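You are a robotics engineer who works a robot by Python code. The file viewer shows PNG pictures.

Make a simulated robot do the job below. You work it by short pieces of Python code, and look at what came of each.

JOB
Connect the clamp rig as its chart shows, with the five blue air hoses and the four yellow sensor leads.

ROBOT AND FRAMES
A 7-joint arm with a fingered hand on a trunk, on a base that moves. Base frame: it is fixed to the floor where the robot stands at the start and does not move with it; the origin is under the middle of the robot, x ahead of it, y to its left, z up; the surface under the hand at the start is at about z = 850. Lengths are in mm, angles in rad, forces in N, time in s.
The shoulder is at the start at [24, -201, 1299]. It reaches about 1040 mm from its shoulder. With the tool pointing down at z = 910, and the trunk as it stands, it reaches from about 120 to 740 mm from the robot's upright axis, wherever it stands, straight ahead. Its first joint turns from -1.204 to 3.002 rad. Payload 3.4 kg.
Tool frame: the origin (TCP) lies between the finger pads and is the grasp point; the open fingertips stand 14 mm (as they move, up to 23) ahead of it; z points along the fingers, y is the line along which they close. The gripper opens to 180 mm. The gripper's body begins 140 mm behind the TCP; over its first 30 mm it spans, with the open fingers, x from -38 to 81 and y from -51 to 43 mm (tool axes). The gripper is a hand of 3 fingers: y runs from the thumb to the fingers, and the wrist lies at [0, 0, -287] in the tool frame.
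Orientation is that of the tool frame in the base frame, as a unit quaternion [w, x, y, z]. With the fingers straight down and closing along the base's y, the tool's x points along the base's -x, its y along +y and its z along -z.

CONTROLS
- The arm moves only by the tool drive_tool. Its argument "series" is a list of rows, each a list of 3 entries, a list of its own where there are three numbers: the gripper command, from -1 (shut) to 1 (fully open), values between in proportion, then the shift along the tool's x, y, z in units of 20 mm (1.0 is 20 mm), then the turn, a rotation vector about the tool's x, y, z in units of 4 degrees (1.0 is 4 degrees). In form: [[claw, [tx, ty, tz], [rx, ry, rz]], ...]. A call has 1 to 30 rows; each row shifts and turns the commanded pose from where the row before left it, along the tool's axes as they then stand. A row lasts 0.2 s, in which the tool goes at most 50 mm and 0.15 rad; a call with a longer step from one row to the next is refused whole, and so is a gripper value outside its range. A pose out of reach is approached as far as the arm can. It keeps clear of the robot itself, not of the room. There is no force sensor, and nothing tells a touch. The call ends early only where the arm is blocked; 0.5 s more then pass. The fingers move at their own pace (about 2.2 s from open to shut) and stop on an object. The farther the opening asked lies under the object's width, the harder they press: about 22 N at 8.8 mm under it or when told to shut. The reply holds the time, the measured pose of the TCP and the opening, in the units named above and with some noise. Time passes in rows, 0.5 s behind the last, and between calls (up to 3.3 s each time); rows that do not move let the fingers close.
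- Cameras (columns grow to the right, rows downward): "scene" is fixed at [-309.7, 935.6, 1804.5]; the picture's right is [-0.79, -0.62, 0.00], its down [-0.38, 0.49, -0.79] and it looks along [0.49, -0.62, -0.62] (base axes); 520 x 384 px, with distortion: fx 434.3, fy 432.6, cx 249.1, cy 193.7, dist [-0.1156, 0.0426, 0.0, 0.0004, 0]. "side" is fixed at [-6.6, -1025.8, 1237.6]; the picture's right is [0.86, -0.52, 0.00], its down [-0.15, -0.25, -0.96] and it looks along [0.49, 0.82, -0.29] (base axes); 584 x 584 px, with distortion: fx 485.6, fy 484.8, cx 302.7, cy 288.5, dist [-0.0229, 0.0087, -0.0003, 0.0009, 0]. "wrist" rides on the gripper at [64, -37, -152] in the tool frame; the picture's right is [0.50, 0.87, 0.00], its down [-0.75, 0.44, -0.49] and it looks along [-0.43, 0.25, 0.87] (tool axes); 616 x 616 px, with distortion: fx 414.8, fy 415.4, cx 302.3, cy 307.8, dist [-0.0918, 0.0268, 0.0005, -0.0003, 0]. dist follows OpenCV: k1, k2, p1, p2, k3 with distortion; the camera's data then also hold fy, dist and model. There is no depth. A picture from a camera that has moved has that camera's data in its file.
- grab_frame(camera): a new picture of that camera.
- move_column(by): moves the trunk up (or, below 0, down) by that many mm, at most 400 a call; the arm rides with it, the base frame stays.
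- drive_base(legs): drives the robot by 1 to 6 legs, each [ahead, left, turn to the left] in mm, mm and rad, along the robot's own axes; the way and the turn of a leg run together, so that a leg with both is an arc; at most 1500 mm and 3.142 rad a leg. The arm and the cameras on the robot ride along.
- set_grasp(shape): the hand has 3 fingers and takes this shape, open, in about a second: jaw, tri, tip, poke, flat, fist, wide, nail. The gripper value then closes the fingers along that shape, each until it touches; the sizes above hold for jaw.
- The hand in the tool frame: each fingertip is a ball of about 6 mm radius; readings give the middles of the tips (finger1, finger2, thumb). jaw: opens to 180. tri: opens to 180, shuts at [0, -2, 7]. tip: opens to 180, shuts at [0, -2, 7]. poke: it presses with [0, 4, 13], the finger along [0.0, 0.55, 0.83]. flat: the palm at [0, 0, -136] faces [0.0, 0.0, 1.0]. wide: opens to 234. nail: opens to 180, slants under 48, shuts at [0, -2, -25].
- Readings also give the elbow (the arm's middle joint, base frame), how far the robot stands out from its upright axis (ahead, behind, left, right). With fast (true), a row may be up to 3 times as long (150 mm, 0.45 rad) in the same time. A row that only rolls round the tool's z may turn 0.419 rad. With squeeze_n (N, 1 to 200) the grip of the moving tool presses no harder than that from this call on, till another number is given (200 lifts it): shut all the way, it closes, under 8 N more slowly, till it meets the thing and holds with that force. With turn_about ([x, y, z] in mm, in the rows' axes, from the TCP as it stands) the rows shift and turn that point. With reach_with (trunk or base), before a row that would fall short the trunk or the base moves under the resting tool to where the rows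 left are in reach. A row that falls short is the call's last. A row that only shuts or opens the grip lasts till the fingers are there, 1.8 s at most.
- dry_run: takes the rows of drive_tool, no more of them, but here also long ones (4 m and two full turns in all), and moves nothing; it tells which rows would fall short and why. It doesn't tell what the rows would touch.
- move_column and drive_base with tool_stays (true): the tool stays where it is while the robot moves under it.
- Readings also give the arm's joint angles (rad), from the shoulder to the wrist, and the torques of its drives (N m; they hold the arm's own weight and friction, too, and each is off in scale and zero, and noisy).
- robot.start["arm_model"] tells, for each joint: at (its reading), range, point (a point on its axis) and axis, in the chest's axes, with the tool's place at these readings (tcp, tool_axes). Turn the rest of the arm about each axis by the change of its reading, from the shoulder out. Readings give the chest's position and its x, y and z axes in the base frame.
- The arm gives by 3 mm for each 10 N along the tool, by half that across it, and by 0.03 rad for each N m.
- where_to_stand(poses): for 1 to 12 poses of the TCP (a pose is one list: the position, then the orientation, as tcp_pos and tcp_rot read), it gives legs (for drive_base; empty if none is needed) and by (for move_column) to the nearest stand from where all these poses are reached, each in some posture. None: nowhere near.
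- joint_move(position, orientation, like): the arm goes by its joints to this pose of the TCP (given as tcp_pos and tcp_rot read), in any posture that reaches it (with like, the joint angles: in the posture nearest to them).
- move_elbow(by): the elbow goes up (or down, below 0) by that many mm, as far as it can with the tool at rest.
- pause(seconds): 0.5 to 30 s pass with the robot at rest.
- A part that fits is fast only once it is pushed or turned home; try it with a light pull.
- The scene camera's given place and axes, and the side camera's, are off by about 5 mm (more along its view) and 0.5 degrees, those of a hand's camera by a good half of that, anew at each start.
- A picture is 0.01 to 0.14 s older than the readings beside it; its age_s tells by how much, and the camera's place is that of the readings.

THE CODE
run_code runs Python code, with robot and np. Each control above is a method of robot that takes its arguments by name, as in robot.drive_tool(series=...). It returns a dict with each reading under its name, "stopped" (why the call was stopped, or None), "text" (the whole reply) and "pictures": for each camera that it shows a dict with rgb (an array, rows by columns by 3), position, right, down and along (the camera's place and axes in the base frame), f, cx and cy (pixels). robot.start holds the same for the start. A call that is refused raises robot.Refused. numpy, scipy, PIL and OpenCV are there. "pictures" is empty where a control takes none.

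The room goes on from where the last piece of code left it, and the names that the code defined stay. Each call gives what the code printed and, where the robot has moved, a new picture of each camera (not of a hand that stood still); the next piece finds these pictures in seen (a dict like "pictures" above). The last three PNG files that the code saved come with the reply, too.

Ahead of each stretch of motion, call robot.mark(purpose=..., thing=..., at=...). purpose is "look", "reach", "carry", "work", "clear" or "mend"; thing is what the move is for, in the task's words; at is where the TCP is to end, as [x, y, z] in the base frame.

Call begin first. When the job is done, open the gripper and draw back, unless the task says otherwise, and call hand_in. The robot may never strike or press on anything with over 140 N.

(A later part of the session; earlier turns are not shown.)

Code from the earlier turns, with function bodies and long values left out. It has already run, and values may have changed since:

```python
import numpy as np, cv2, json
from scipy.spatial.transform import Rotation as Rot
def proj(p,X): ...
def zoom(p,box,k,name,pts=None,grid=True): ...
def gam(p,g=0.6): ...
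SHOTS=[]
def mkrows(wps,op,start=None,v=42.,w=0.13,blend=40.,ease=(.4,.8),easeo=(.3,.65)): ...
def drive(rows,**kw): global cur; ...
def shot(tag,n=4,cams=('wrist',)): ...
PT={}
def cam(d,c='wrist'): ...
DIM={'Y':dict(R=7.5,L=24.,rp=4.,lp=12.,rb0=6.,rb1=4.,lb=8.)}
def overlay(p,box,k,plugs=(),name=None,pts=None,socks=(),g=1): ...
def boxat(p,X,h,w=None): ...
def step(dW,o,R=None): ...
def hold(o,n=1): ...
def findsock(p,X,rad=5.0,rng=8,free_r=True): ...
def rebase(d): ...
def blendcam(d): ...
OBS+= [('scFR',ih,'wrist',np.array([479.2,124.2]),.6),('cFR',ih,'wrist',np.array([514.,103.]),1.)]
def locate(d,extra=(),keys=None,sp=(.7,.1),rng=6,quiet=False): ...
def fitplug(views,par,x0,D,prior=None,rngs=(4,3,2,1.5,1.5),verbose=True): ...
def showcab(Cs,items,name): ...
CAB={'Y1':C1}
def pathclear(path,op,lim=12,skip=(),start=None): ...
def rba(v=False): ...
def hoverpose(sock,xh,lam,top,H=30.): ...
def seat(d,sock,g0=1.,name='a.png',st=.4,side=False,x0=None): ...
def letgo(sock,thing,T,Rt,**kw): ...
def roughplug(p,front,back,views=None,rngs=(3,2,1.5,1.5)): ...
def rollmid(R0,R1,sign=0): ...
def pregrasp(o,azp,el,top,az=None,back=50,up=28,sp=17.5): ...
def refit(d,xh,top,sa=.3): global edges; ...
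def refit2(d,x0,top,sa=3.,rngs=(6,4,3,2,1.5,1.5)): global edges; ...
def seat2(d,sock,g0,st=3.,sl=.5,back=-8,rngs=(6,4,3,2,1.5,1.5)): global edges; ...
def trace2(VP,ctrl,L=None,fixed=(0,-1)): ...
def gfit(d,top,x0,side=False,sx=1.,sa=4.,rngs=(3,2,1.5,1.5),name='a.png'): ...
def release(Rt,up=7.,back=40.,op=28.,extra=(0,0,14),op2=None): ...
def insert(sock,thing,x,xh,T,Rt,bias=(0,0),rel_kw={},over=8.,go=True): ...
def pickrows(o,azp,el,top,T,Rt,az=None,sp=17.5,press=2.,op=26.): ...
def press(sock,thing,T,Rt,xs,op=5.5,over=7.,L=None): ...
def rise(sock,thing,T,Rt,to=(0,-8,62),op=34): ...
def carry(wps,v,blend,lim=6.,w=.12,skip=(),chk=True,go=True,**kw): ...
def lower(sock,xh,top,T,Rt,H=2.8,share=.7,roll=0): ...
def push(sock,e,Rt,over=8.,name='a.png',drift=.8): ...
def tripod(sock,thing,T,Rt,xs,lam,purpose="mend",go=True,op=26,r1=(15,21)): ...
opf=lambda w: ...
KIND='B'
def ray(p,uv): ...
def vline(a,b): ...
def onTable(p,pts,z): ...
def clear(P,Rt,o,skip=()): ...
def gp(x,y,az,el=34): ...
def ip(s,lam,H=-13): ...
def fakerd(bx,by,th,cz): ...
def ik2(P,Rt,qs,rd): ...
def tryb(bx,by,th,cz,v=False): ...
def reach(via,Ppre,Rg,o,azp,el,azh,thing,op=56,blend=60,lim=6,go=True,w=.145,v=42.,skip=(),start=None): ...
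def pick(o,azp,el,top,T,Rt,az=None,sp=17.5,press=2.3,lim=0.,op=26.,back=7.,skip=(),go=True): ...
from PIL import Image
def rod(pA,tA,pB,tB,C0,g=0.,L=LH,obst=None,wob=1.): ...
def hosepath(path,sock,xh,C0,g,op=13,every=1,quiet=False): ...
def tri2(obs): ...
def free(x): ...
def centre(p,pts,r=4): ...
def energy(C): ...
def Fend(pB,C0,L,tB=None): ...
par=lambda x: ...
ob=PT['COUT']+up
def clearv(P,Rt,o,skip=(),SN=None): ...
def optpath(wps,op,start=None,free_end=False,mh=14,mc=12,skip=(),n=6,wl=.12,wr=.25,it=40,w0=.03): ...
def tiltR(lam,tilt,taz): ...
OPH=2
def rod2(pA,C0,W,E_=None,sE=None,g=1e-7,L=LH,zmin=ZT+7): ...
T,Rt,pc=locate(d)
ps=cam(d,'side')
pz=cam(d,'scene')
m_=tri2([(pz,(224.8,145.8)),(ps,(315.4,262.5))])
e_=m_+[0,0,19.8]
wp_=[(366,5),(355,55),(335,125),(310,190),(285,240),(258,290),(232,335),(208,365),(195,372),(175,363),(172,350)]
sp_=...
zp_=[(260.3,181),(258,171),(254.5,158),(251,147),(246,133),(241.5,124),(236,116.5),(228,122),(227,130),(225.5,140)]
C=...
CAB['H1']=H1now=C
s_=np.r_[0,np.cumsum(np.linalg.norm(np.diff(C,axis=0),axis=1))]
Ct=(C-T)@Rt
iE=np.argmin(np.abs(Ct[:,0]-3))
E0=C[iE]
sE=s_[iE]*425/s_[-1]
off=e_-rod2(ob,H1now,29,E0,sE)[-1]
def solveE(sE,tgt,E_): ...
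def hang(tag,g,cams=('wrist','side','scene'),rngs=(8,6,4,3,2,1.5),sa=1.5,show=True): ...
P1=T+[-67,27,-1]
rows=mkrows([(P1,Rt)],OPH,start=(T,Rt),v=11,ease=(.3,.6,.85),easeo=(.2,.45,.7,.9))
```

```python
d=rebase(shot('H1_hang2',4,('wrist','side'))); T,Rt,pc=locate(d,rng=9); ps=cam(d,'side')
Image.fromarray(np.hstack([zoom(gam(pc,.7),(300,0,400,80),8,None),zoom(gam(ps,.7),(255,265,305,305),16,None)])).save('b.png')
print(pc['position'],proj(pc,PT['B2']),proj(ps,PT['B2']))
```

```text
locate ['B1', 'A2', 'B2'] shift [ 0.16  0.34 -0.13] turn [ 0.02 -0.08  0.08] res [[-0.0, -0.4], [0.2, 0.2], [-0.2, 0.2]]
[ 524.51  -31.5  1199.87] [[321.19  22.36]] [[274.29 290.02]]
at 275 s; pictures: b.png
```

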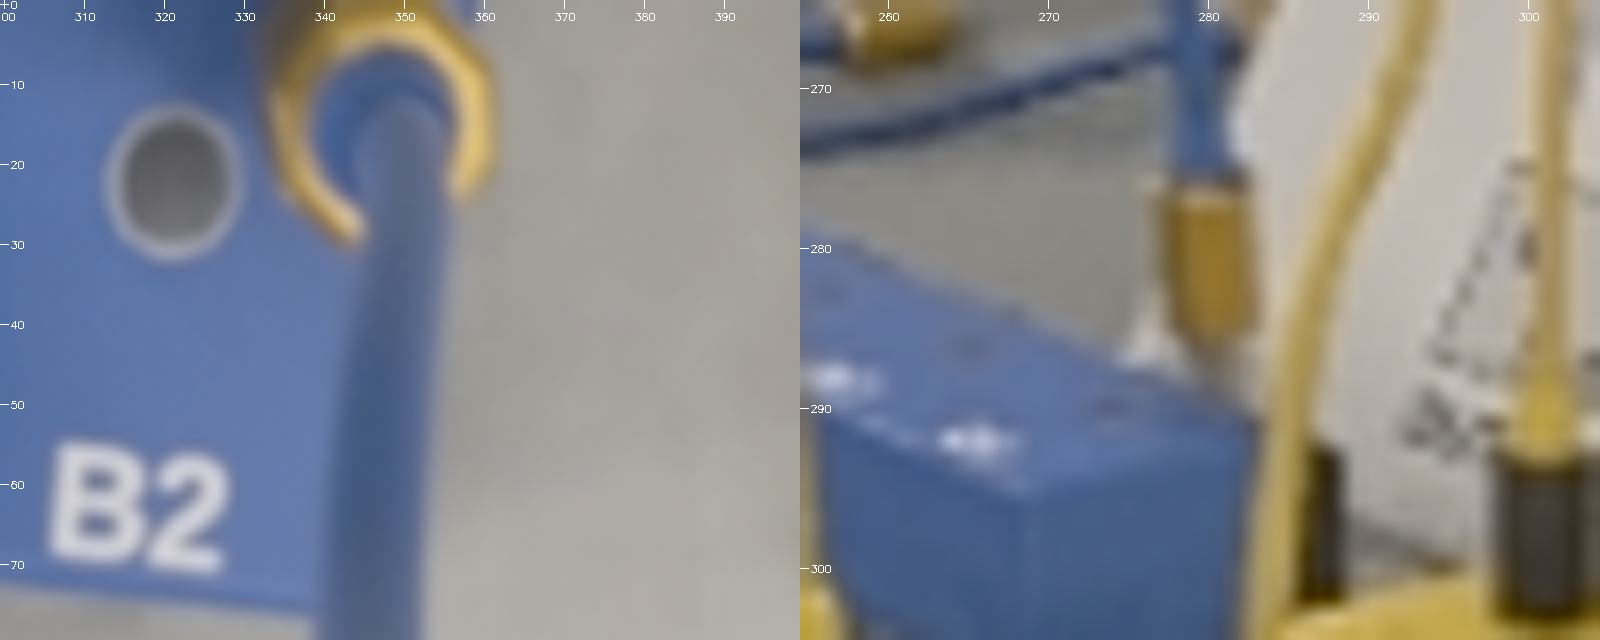

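```python
bk=tri2([(pc,(348,15)),(ps,(279.5,276.2))]); print(bk)
def hang(tag,g,cams=('wrist','side'),rngs=(5,4,3,2,1.5),sa=3.,n=6):
    d=rebase(shot(tag,n,cams)); T,Rt,pc=locate(d,rng=9); ps=cam(d,'side')
    x=fitplug([pc,ps],free,np.r_[g,0,0][:5],DIM[KIND],prior=lambda y:y[3:]/sa,rngs=rngs); o,t=free(x); print('tip - B2',o+12*t-PT['B2'],'back',x[:3]-PT['B2'])
    a=overlay(pc,(290,0,380,70),10,[(o,t,DIM[KIND])],g=.6,pts=proj(pc,PT['B2'])); b=overlay(ps,(252,258,302,308),14,[(o,t,DIM[KIND])],g=.6,pts=proj(ps,PT['B2']))
    Image.fromarray(np.hstack([a,b])).save('a.png'); return d,T,Rt,x
d,T,Rt,xf=hang('H1_hang3',bk)
```

```text
[507.04 -64.15 931.92]
locate ['B1', 'A2', 'B2'] shift [ 0.16  0.34 -0.12] turn [ 0.02 -0.08  0.08] res [[-0.0, -0.4], [0.2, 0.2], [-0.2, 0.2]]
fit [506.62 -63.4  932.57  -1.11  -3.92] n [94, 29] med 0.35 sd [0.14 0.18 1.08 1.   0.57]
tip - B2 [  8.5  -12.71   0.27] back [  9.19 -10.28  35.78]
at 275 s; pictures: a.png
```

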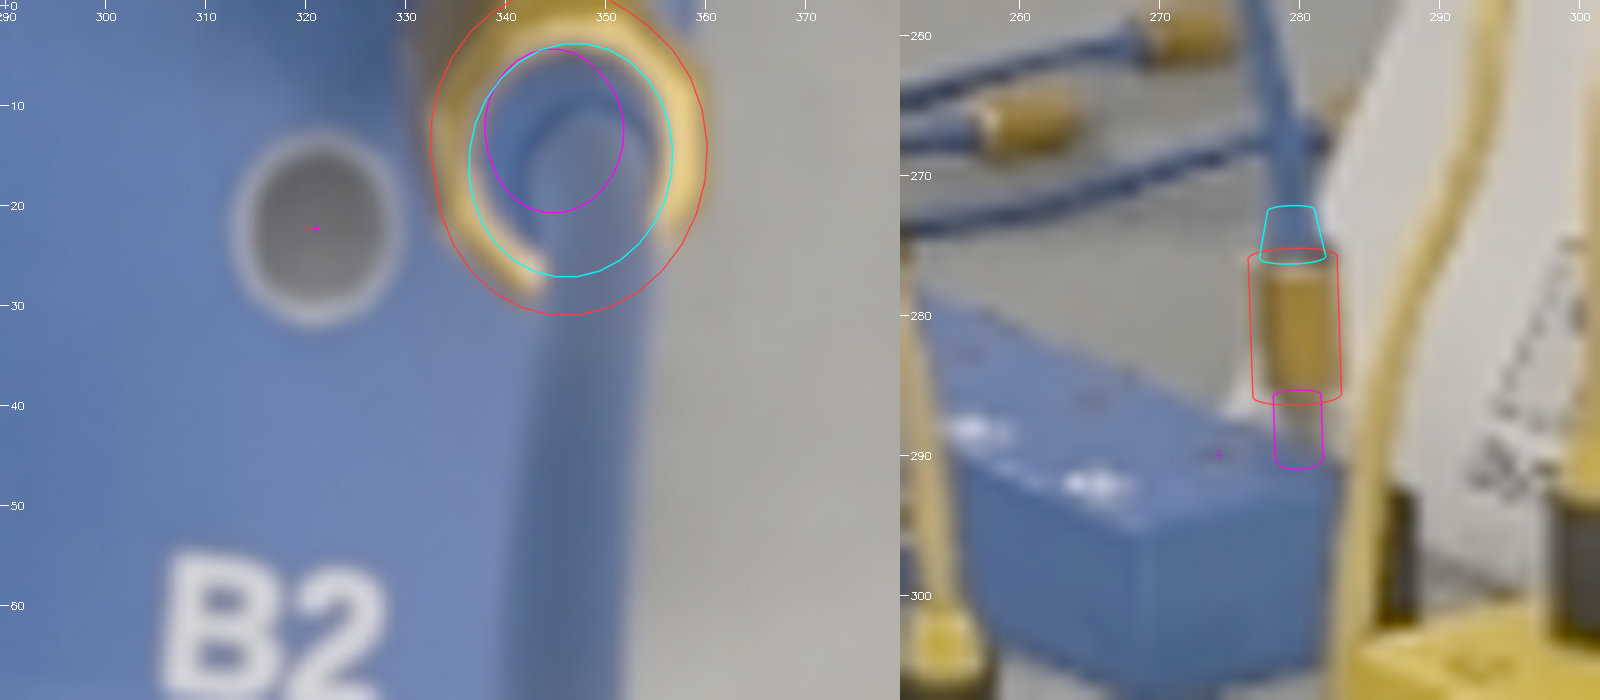

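```python
drive([step([0,.5,4],OPH,Rt),step([-1,1.5,4],OPH,Rt),step([-2,2,2],OPH,Rt),step([-2,2,0],OPH,Rt),step([-1,1,0],OPH,Rt)]+hold(OPH,3))
d,T,Rt,xf=hang('H1_hang4',PT['B2']+[2,-2,41],rngs=(9,7,5,4,3,2,1.5))
```

```text
t 276.2 stopped None tcp [423.3, -45.0, 1079.8] [0.043, 0.982, -0.158, -0.097] open 0.0 tips [[-14.4, -21.1, -3.7], [32.4, -2.9, -7.2], [0.4, 18.5, -2.3]]
   q [2.155, 1.065, -2.093, 1.429, -1.253, 1.782, -0.682] tq [17.86, -7.14, 9.74, -1.07, 0.8, 0.09, 0.09] elbow [193.7, -240.9, 1348.0] chest [-139.1, 203.3, 1250.5]
locate ['A2'] shift [-0.33 -0.62  0.08] turn [-0.04  0.04  0.03] res [[0.0, 0.0]]
fit [503.83 -59.24 946.    -1.22   2.35] n [58, 27] med 0.17 sd [0.19 0.19 0.9  0.9  1.12]
tip - B2 [ 5.65 -4.66 13.65] back [ 6.4  -6.12 49.21]
at 279 s; pictures: scene, wrist, side, a.png
```

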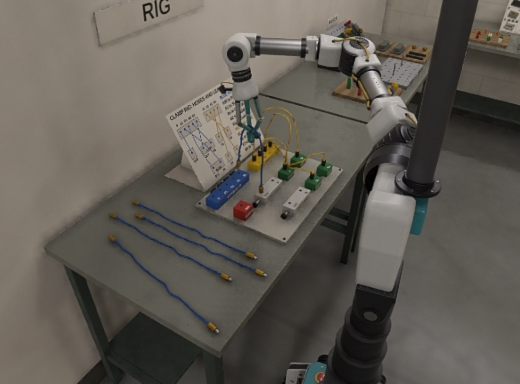

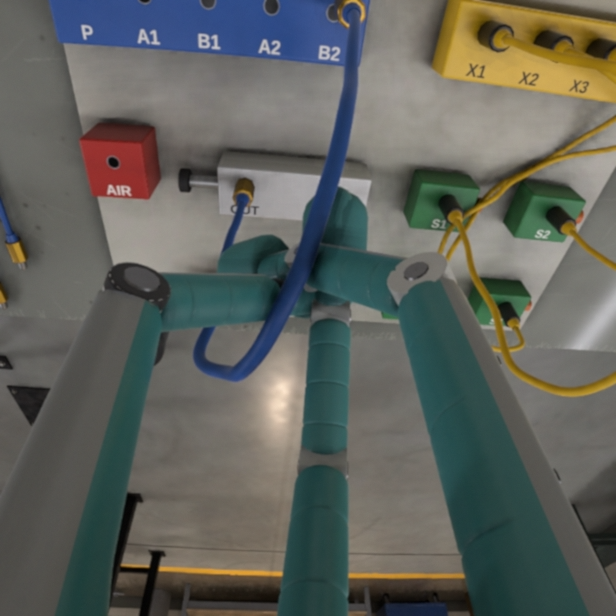

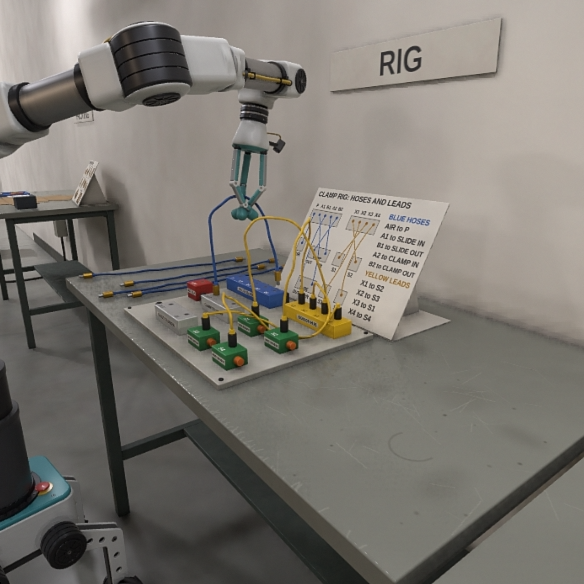

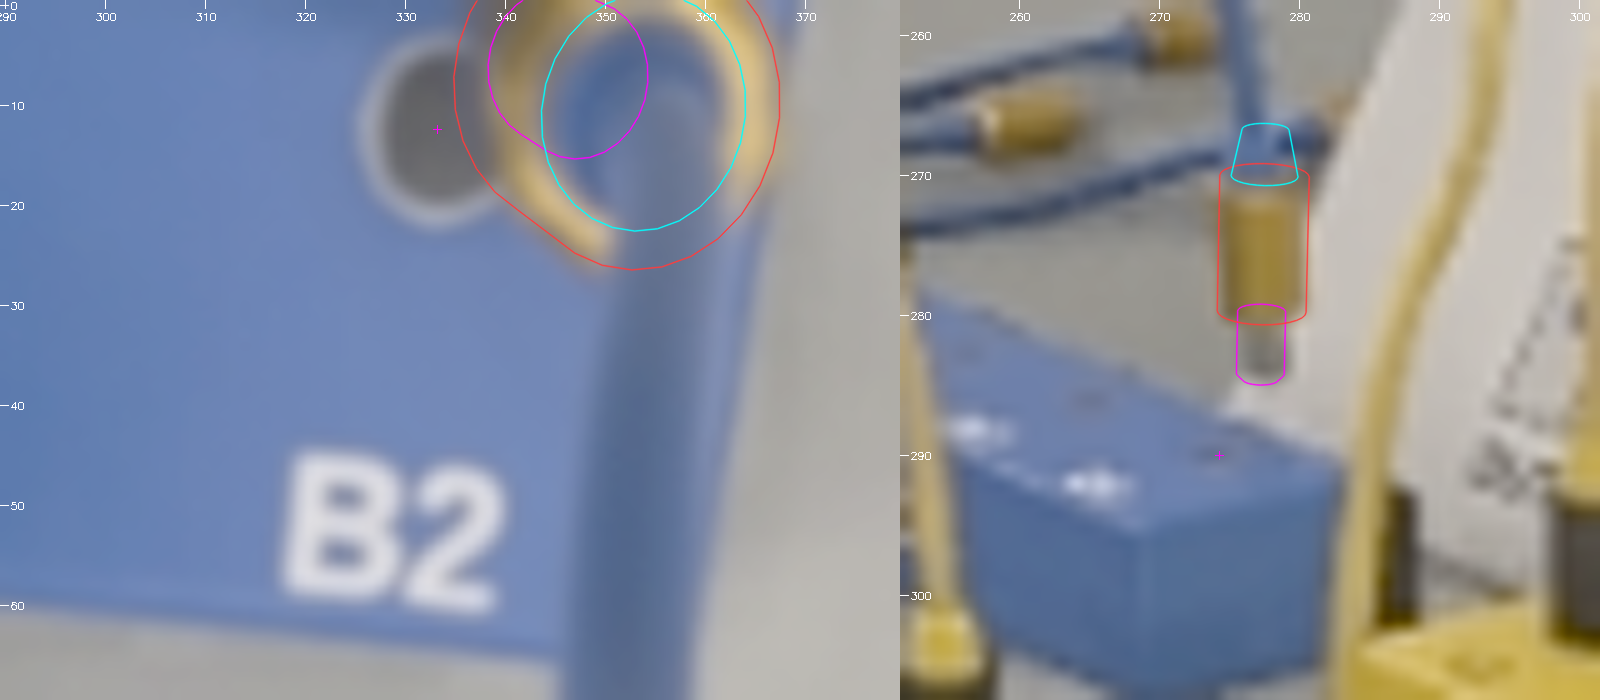

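```python
cr=np.array([0,-15,-52.]); E1=T+Rt@cr; print(E1)
Cb=rod2(ob,H1now,29,E1,248); J=np.array([(rod2(ob,Cb,29,E1+e,248)[-1]-rod2(ob,Cb,29,E1-e,248)[-1])/6 for e in np.eye(3)*3]).T; print(Cb[-1],J.round(2))
dE=np.linalg.solve(J,[-6,5.5,-8.5]); print(dE)
R2=Rot.from_rotvec(-np.radians(5)*np.array([-np.sin(.26),np.cos(.26),0])).as_matrix()@Rt; P2=E1+dE-R2@cr
rows=mkrows([(P2,R2)],OPH,start=(T,Rt),v=3,w=.025,ease=(.4,.8),easeo=(.3,.7)); print(len(rows))
drive(rows+hold(OPH,3))
def hang(tag,g,cams=('wrist','side'),rngs=(5,4,3,2,1.5),sa=1.,n=6):
    d=rebase(shot(tag,n,cams)); T,Rt,pc=locate(d,rng=9); ps=cam(d,'side')
    x=fitplug([pc,ps],free,np.r_[g,0,0][:5],DIM[KIND],prior=lambda y:y[3:]/sa,rngs=rngs); o,t=free(x); print('tip - B2',o+12*t-PT['B2'],'back',x[:3]-PT['B2'])
    u=proj(pc,PT['B2'])[0].astype(int); y0=max(0,u[1]-35)
    a=overlay(pc,(u[0]-45,y0,u[0]+45,y0+70),10,[(o,t,DIM[KIND])],g=.6,pts=proj(pc,PT['B2'])); b=overlay(ps,(252,258,302,308),14,[(o,t,DIM[KIND])],g=.6,pts=proj(ps,PT['B2']))
    Image.fromarray(np.hstack([a,b])).save('a.png'); return d,T,Rt,x
d,T,Rt,xf=hang('H1_hang5',PT['B2']+[0,0,39],rngs=(7,5,4,3,2,1.5))
```

```text
[ 437.89  -27.6  1128.2 ]
[505.64 -42.48 974.22] [[ 1.12  0.19  0.57]
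 [ 0.19  1.92 -0.13]
 [ 0.06 -0.01  1.45]]
[-2.91  2.77 -5.71]
6
t 280.7 stopped None tcp [423.0, -39.4, 1071.7] [0.025, 0.986, -0.157, -0.055] open 0.0 tips [[-14.4, -21.1, -3.7], [32.4, -2.9, -7.2], [0.4, 18.5, -2.3]]
   q [2.169, 1.119, -2.077, 1.522, -1.3, 1.71, -0.639] tq [17.04, -7.26, 10.17, -0.32, 0.72, -0.05, 0.13] elbow [178.9, -255.6, 1340.4] chest [-139.2, 203.2, 1250.5]
locate ['B1'] shift [ 0.58 -1.07 -0.18] turn [0.03 0.08 0.06] res [[0.1, -0.0]]
fit [502.29 -50.63 937.28   0.11  -1.73] n [104, 28] med 0.27 sd [0.11 0.16 1.03 0.51 0.49]
tip - B2 [4.93 1.42 4.91] back [ 4.86  2.49 40.49]
at 281 s; pictures: scene, wrist, side, a.png
```

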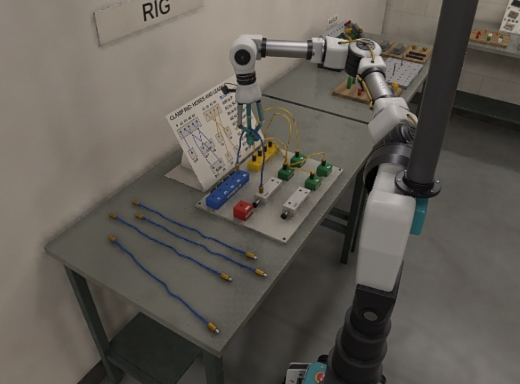

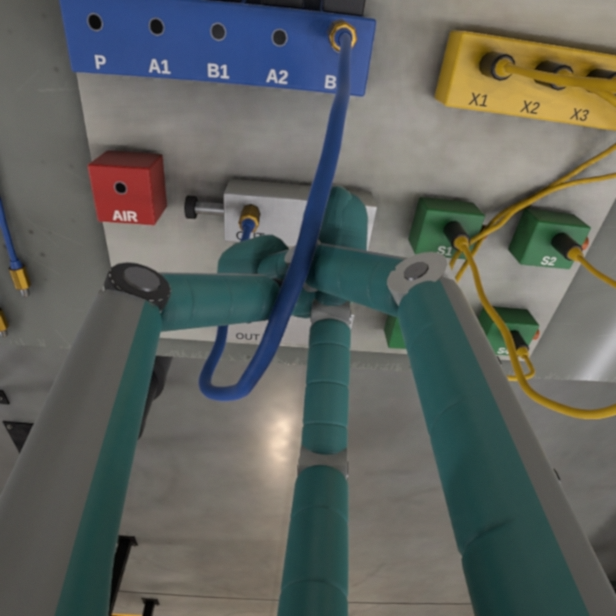

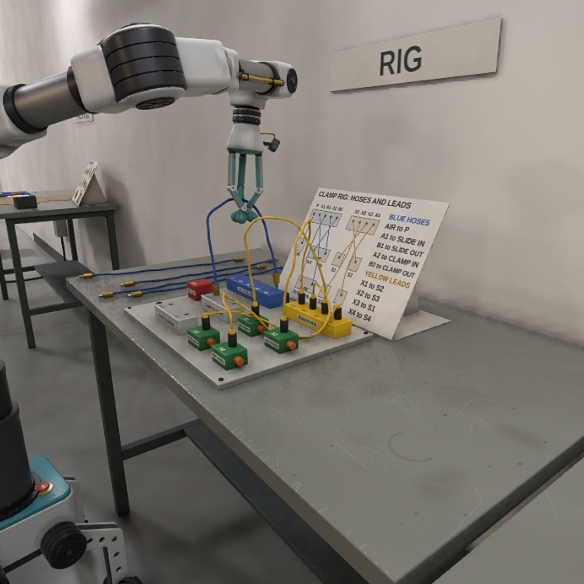

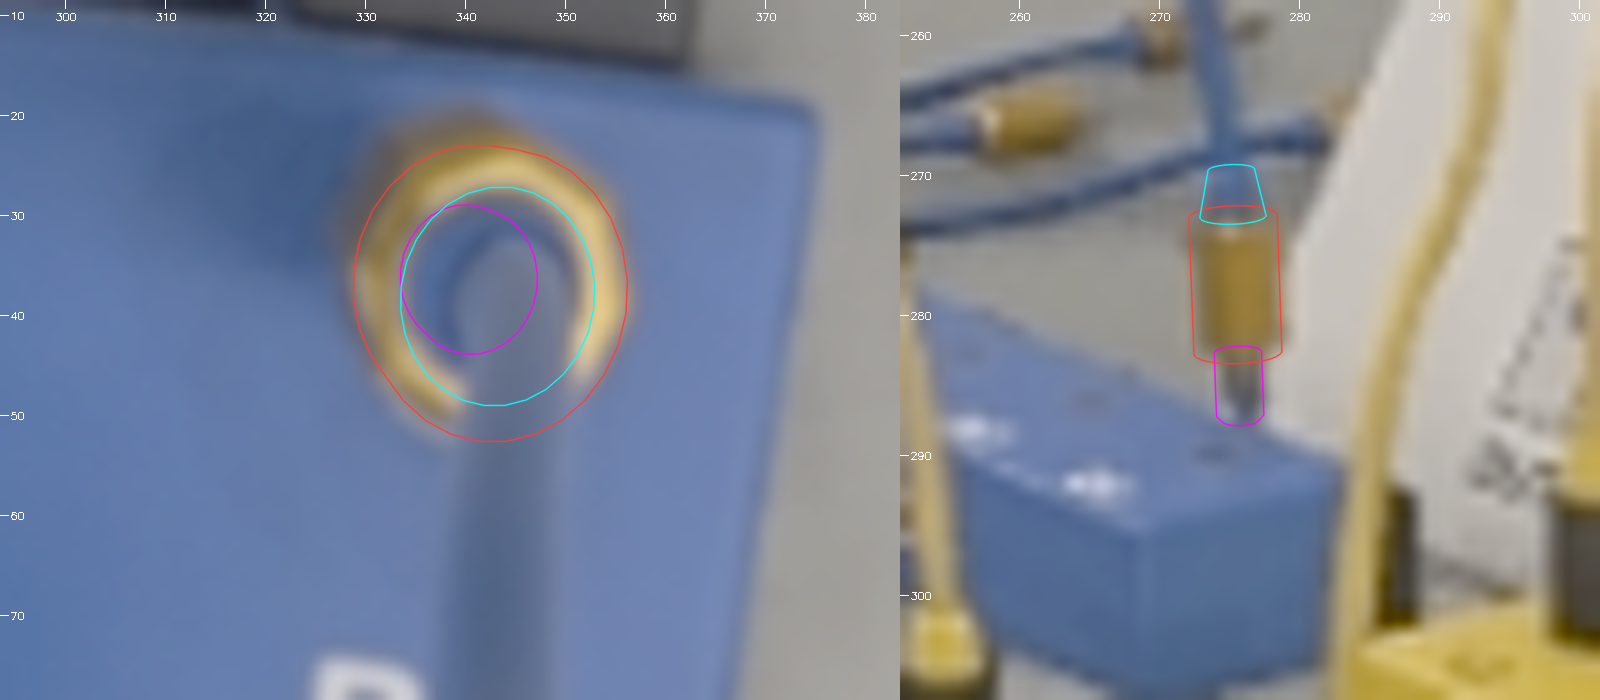

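```python
for k in range(3):
    d,T,Rt,xf=hang('H1_hang6',xf,rngs=(5,4,3,2,1.5),n=2)
print(proj(d['pc'],np.array([PT[k] for k in ('P','A1','B1','A2','B2','AIR')])))
```

```text
locate ['B1'] shift [ 0.58 -1.07 -0.18] turn [0.03 0.08 0.06] res [[0.1, -0.0]]
fit [502.31 -50.63 937.3    0.09  -1.72] n [104, 28] med 0.28 sd [0.11 0.16 1.03 0.51 0.49]
tip - B2 [4.93 1.42 4.93] back [ 4.88  2.49 40.51]
locate ['B1'] shift [ 0.58 -1.07 -0.18] turn [0.03 0.08 0.06] res [[0.1, -0.0]]
fit [502.31 -50.63 937.32   0.06  -1.77] n [104, 28] med 0.28 sd [0.11 0.16 1.03 0.51 0.49]
tip - B2 [4.92 1.4  4.95] back [ 4.88  2.49 40.53]
locate ['B1'] shift [ 0.58 -1.07 -0.18] turn [0.03 0.08 0.06] res [[0.1, -0.0]]
fit [502.3  -50.63 937.24   0.03  -1.78] n [104, 28] med 0.28 sd [0.11 0.16 1.03 0.51 0.49]
tip - B2 [4.89 1.38 4.87] back [ 4.87  2.49 40.45]
[[ 94.88  21.58]
 [156.3   26.12]
 [217.78  31.22]
 [279.2   37.75]
 [339.26  44.49]
 [119.95 187.68]]
at 281 s; pictures: a.png
```

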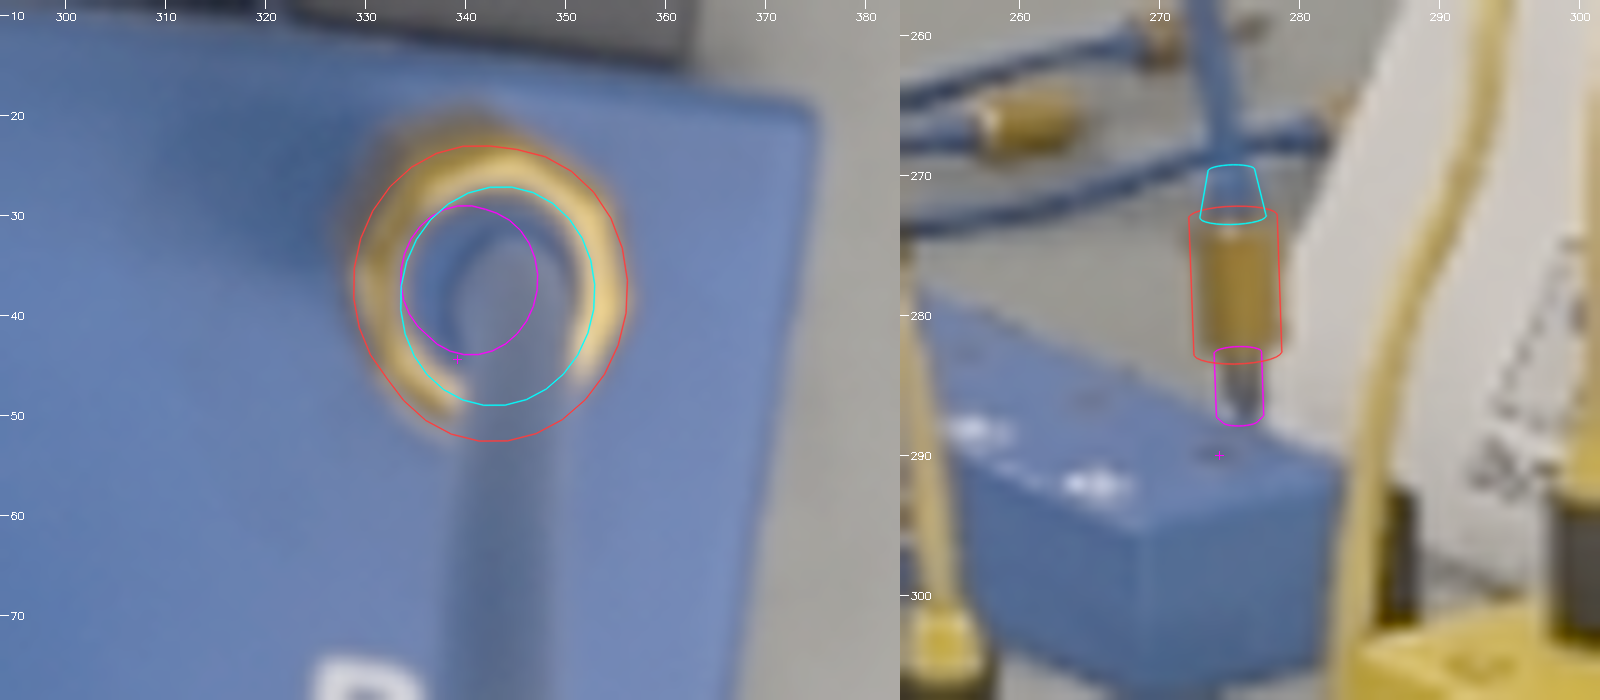

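```python
d=rebase(shot('H1_hang7',12,('wrist','side','scene'))); T,Rt,pc=locate(d,rng=9); ps=cam(d,'side'); pz=cam(d,'scene')
Image.fromarray(np.hstack([zoom(gam(pc,.7),(315,10,365,60),14,None),zoom(gam(ps,.8),(263,267,288,292),28,None,pts=proj(ps,PT['B2'])),zoom(gam(pz,.7),(225,150,250,175),28,None,pts=proj(pz,PT['B2']))])).save('b.png')
for tl in ((0,0),(4,2),(6,3)):
    x=fitplug([pc,ps],free,np.r_[xf[:3],tl],DIM[KIND],prior=lambda y:y[3:]/10,rngs=(2,1.5,1.5)); o,t=free(x); print(o+12*t-PT['B2'])
print(DIM[KIND])
```

```text
locate ['B1'] shift [ 0.58 -1.07 -0.18] turn [0.03 0.08 0.06] res [[0.1, -0.0]]
fit [502.2  -50.44 937.38  -0.06  -2.76] n [102, 28] med 0.26 sd [0.11 0.16 0.94 0.78 0.55]
[4.73 0.97 5.03]
fit [502.16 -50.42 937.66   4.49   0.76] n [107, 29] med 0.23 sd [0.12 0.15 0.88 0.55 0.61]
[7.52 3.17 5.38]
fit [502.16 -50.42 937.6    4.55   0.96] n [107, 27] med 0.20 sd [0.12 0.15 0.9  0.54 0.59]
[7.55 3.3  5.32]
{'R': 7.42, 'L': 23.6, 'rp': 4.0, 'lp': 12.0, 'rb0': 5.55, 'rb1': 3.9, 'lb': 8.0, 'kind': 'B'}
at 281 s; pictures: none, as the robot has not moved
```

```python
import os
im=np.hstack([zoom(gam(pc,.7),(315,10,365,60),12,None),zoom(gam(ps,.8),(263,267,288,292),24,None,pts=proj(ps,PT['B2']))])
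Image.fromarray(im).save('e.png'); print(os.getcwd(),im.shape)
```

```text
/workdir/runs/start0 (600, 1200, 3)
at 281 s; pictures: e.png
```

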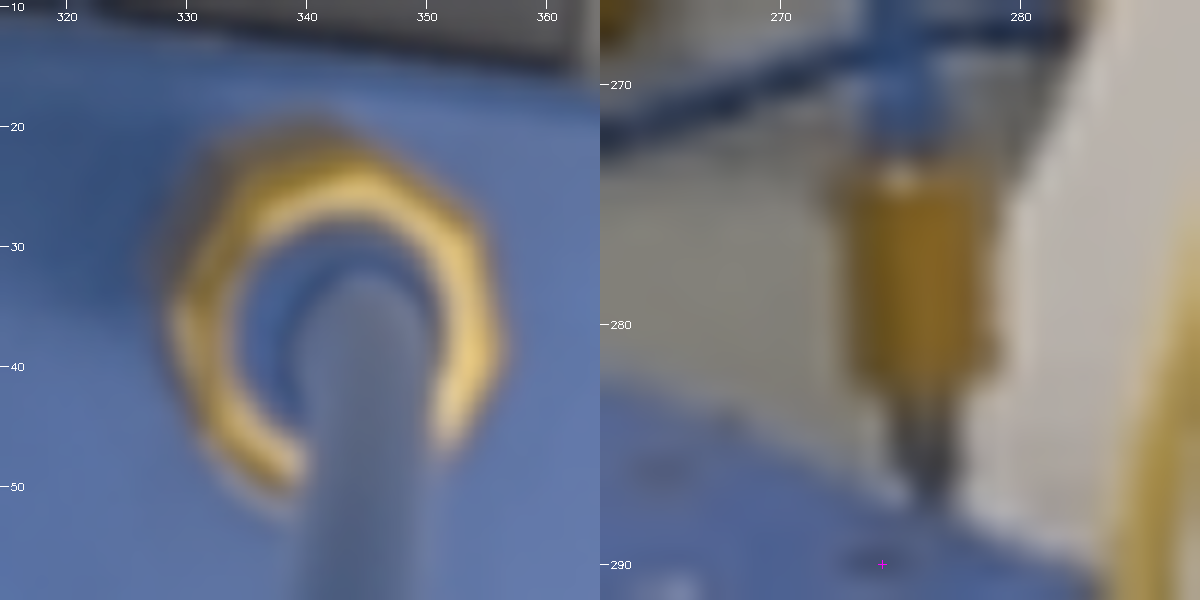

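```python
xf=x; dE=np.linalg.solve(J,[-7.5,-3.2,-2.3]); print(dE)
drive([step(dE*w,OPH,Rt) for w in (.2,.35,.3,.15)]+hold(OPH,3))
d,T,Rt,xf=hang('H1_hang8',xf+[-7.5,-3.2,-2.3,0,0],rngs=(5,3,2,1.5,1.5),sa=10)
```

```text
[-5.82 -1.19 -1.37]
t 282.4 stopped None tcp [418.9, -41.4, 1068.0] [0.025, 0.986, -0.157, -0.055] open 0.0 tips [[-14.4, -21.1, -3.7], [32.4, -2.9, -7.2], [0.4, 18.5, -2.3]]
   q [2.192, 1.127, -2.105, 1.543, -1.295, 1.7, -0.634] tq [16.6, -8.16, 9.78, -0.47, 0.84, 0.02, 0.08] elbow [180.2, -261.3, 1341.1] chest [-138.6, 202.5, 1250.1]
locate ['B2'] shift [ 0.61  1.37 -0.24] turn [ 0.08 -0.08 -0.06] res [[-0.1, -0.0]]
fit [497.43 -49.77 934.49   1.2   -1.95] n [100, 27] med 0.21 sd [0.13 0.15 0.91 0.53 0.55]
tip - B2 [0.74 2.14 2.13] back [-0.    3.36 37.7 ]
at 283 s; pictures: scene, wrist, side, a.png
```

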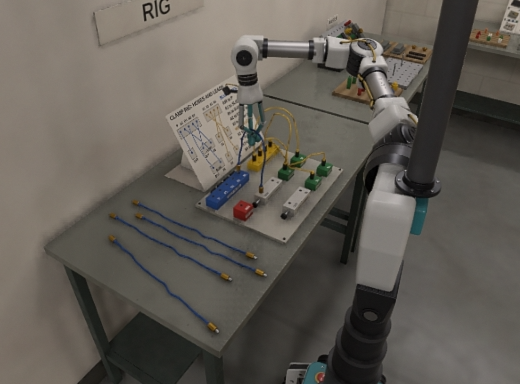

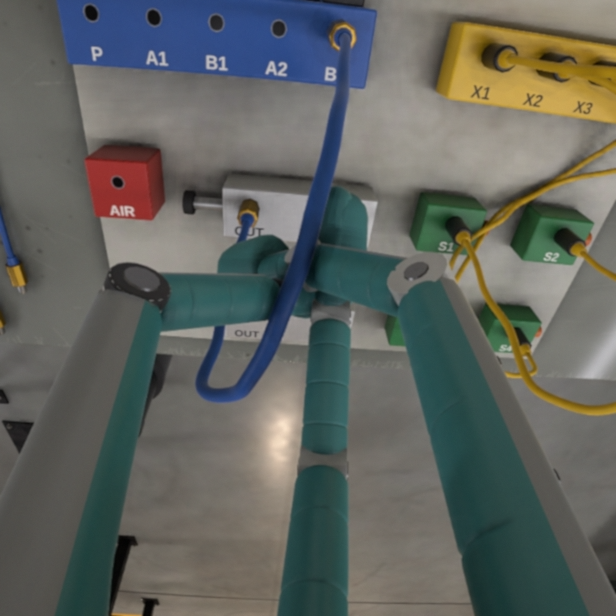

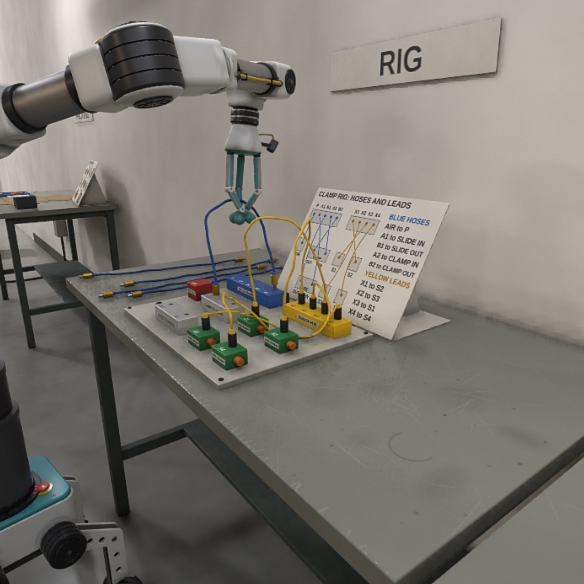

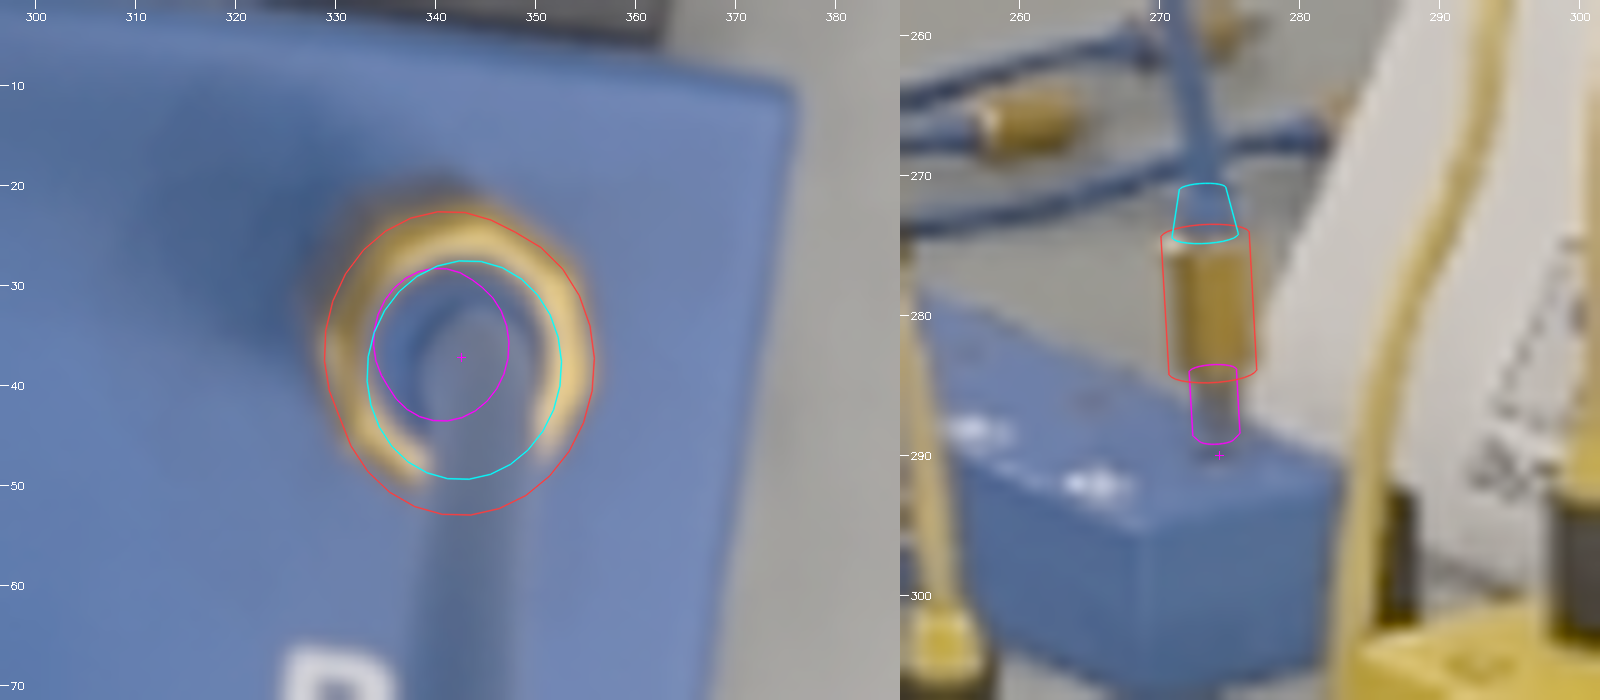

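```python
def hang(tag,g,rngs=(3,2,1.5,1.5),sa=10.,n=10,d=None,name='a.png'):
    d=d or rebase(shot(tag,n,('wrist','side'))); p=blendcam(d); ex=[]
    for k in ('P','A1','B1','A2','AIR'):
        f=findsock(p,PT[k],4.9,7)
        if f and 3.3<f[3]<6: ex.append((PT[k],f[0]))
    T,Rt,pc=locate(d,extra=ex,keys=['SIN']); ps=cam(d,'side')
    x=fitplug([pc,ps],free,g,DIM[KIND],prior=lambda y:(y[3:]-g[3:])/sa,rngs=rngs); o,t=free(x); print('tip - B2',o+12*t-PT['B2'],'back',x[:3]-PT['B2'])
    u=proj(pc,PT['B2'])[0].astype(int); y0=max(0,u[1]-35)
    a=overlay(pc,(u[0]-45,y0,u[0]+45,y0+70),10,[(o,t,DIM[KIND])],g=.6,pts=proj(pc,PT['B2'])); b=overlay(ps,(252,258,302,308),14,[(o,t,DIM[KIND])],g=.6,pts=proj(ps,PT['B2']))
    Image.fromarray(np.hstack([a,b])).save(name); return d,T,Rt,x
OBS[:]=[o_ for o_ in OBS if not(o_[1]==len(SHOTS)-1 and o_[0]=='B2')]
d,T,Rt,xf=hang('H1_hang9',np.array([497.4,-51.5,934.5,4.5,.9]))
```

```text
locate [] shift [ 0.24 -0.36  0.55] turn [-0.02 -0.02  0.09] res [[0.2, -0.1], [0.0, -0.2], [-0.1, -0.3], [-0.0, 0.3], [-0.1, 0.3]]
fit [497.08 -51.84 934.66   1.15  -2.53] n [104, 27] med 0.28 sd [0.14 0.16 1.   0.57 0.59]
tip - B2 [ 0.36 -0.29  2.32] back [-0.35  1.28 37.87]
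at 283 s; pictures: a.png
```

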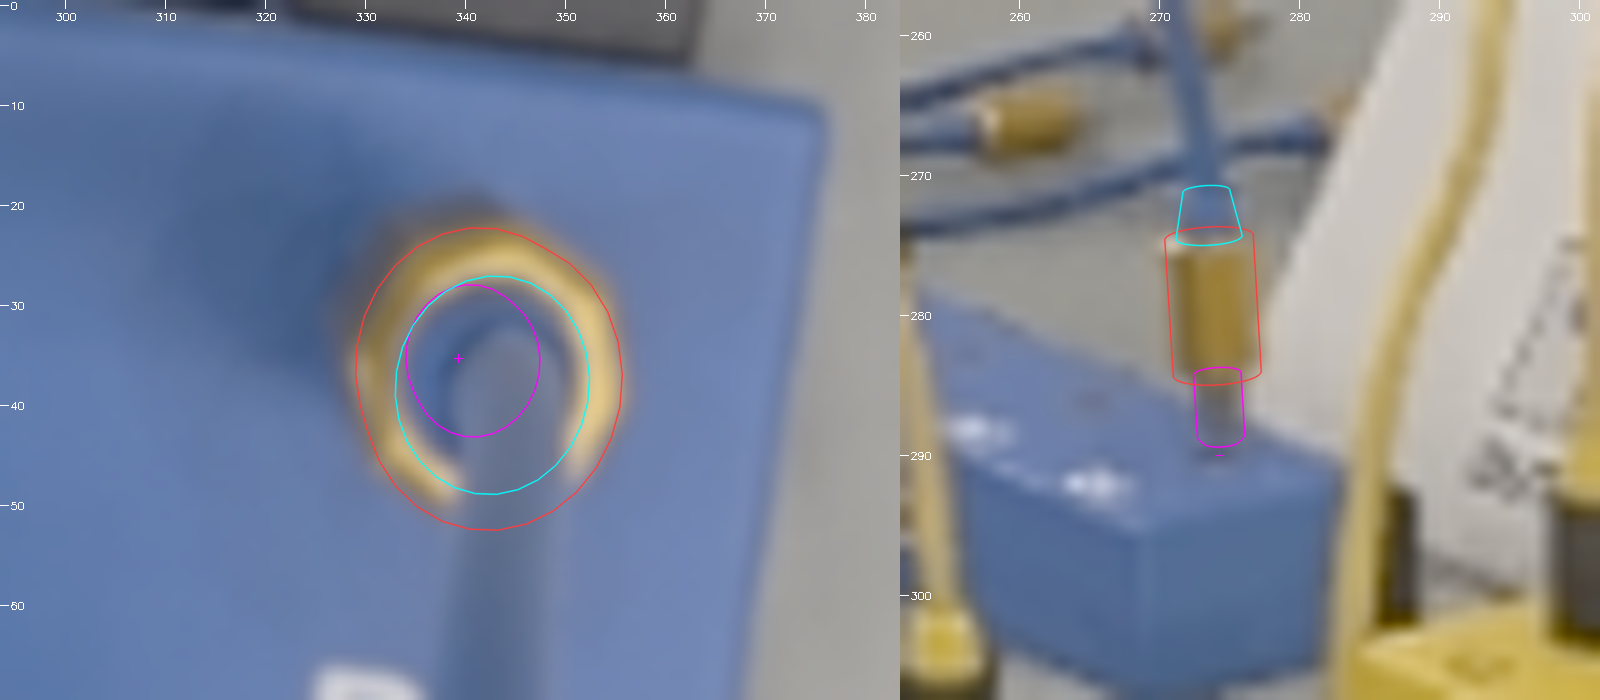

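```python
robot.mark(purpose="mend",thing="lower the first blue hose's plug into B2",at=(T+[1,0,-9]).tolist())
drive([step(s,OPH,Rt) for s in ([-.6,-.5,-.7],[-.2,0,-1.3],[.3,0,-2],[.8,0,-2.5],[.8,0,-2.5])]+hold(OPH,2))
d,T,Rt,xf=hang('H1_drop',np.r_[PT['B2']+[0,0,29.5],0,0],rngs=(6,4,3,2,1.5,1.5))
```

```text
t 284.6 stopped None tcp [419.5, -43.2, 1061.7] [0.024, 0.986, -0.158, -0.056] open 0.0 tips [[-14.4, -21.1, -3.7], [32.4, -2.9, -7.2], [0.4, 18.5, -2.3]]
   q [2.178, 1.133, -2.105, 1.545, -1.302, 1.686, -0.635] tq [16.88, -7.26, 9.82, -0.43, 0.75, 0.06, 0.06] elbow [178.4, -258.7, 1338.9] chest [-138.5, 202.5, 1250.1]
locate [] shift [ 0.08 -0.86 -0.6 ] turn [-0.02  0.07  0.09] res [[0.3, -0.0], [0.0, -0.2], [-0.1, -0.3], [-0.1, 0.3], [-0.0, 0.1]]
fit [498.19 -56.7  929.89  -3.61   0.94] n [18, 8] med 0.00 sd [3.7  3.77 1.73 9.26 9.76]
tip - B2 [-1.48 -2.99 -2.42] back [ 0.76 -3.58 33.1 ]
at 285 s; pictures: scene, wrist, side, a.png
```

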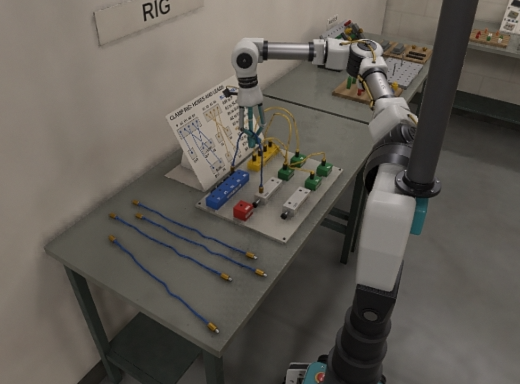

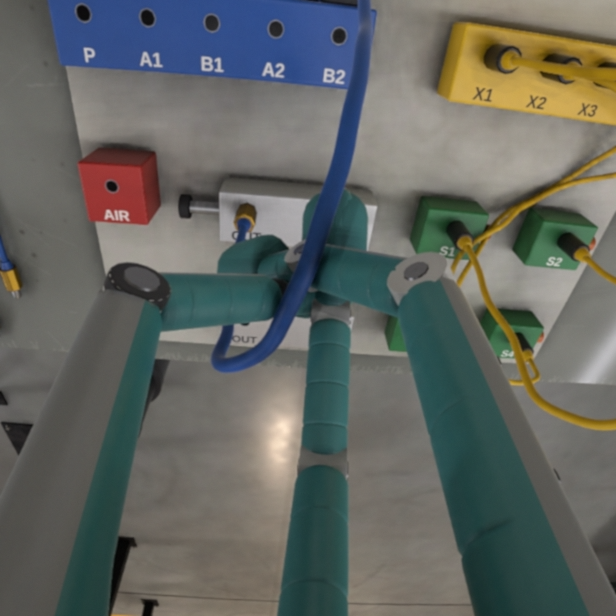

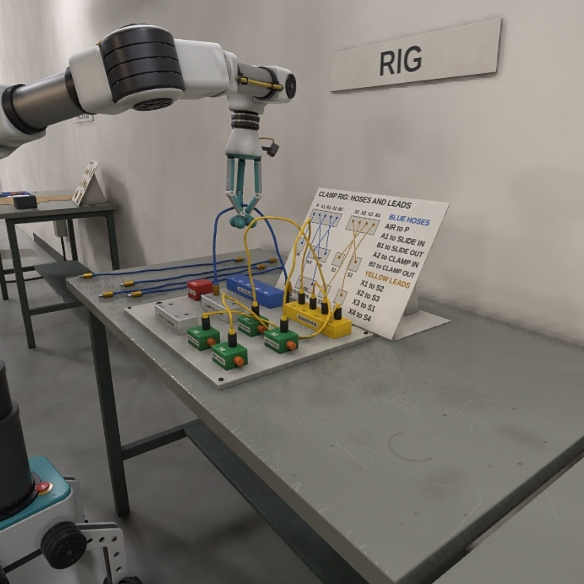

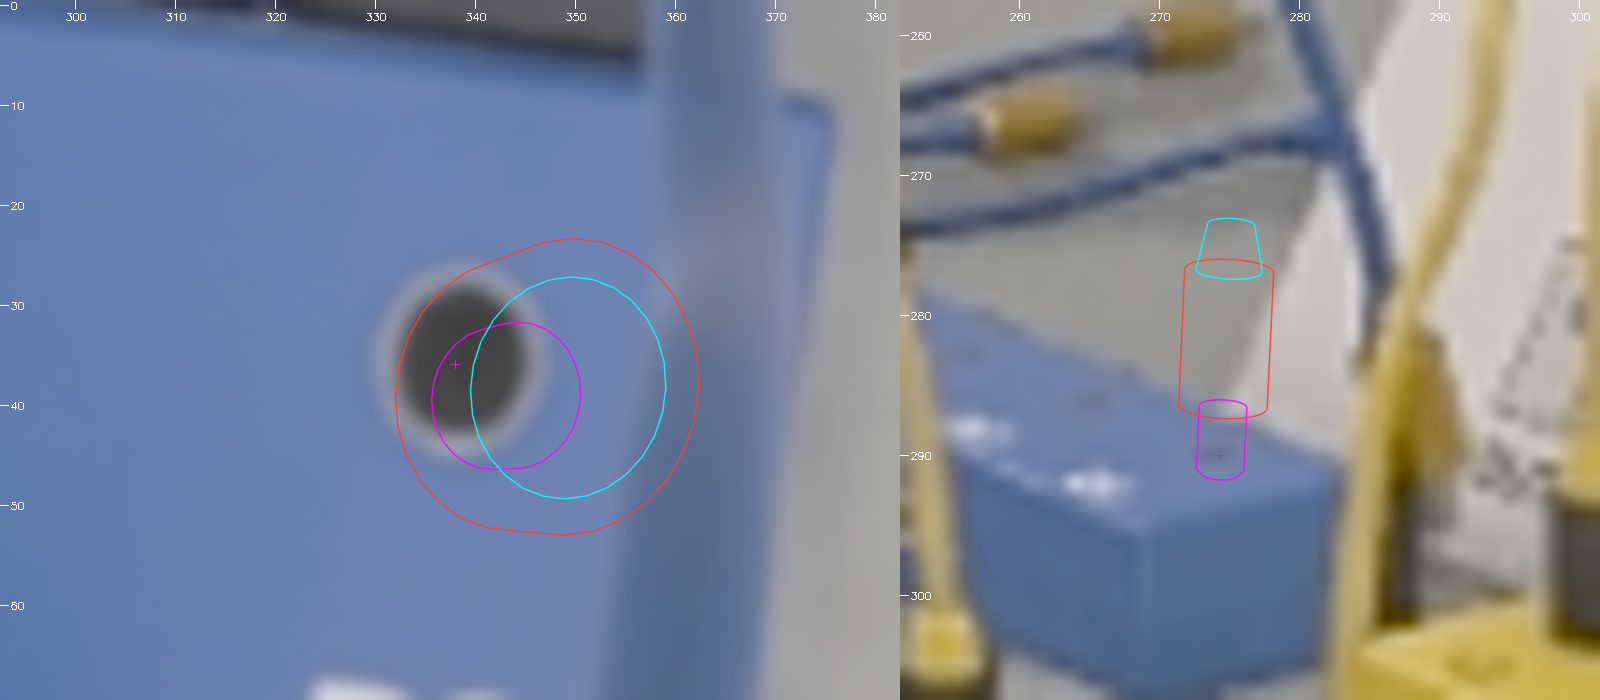

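```python
d=rebase(shot('H1_miss',8,('wrist','side','scene'))); T,Rt,pc=locate(d,rng=9); ps=cam(d,'side'); pz=cam(d,'scene')
Image.fromarray(np.hstack([zoom(gam(pz,.7),(215,100,285,190),8,None),zoom(gam(ps,.7),(200,190,320,310),6,None)])).save('b.png')
```

```text
locate ['B1', 'A2'] shift [ 0.05 -0.9  -0.09] turn [-0.01  0.04  0.09] res [[0.1, -0.3], [-0.0, 0.3]]
at 285 s; pictures: b.png
```

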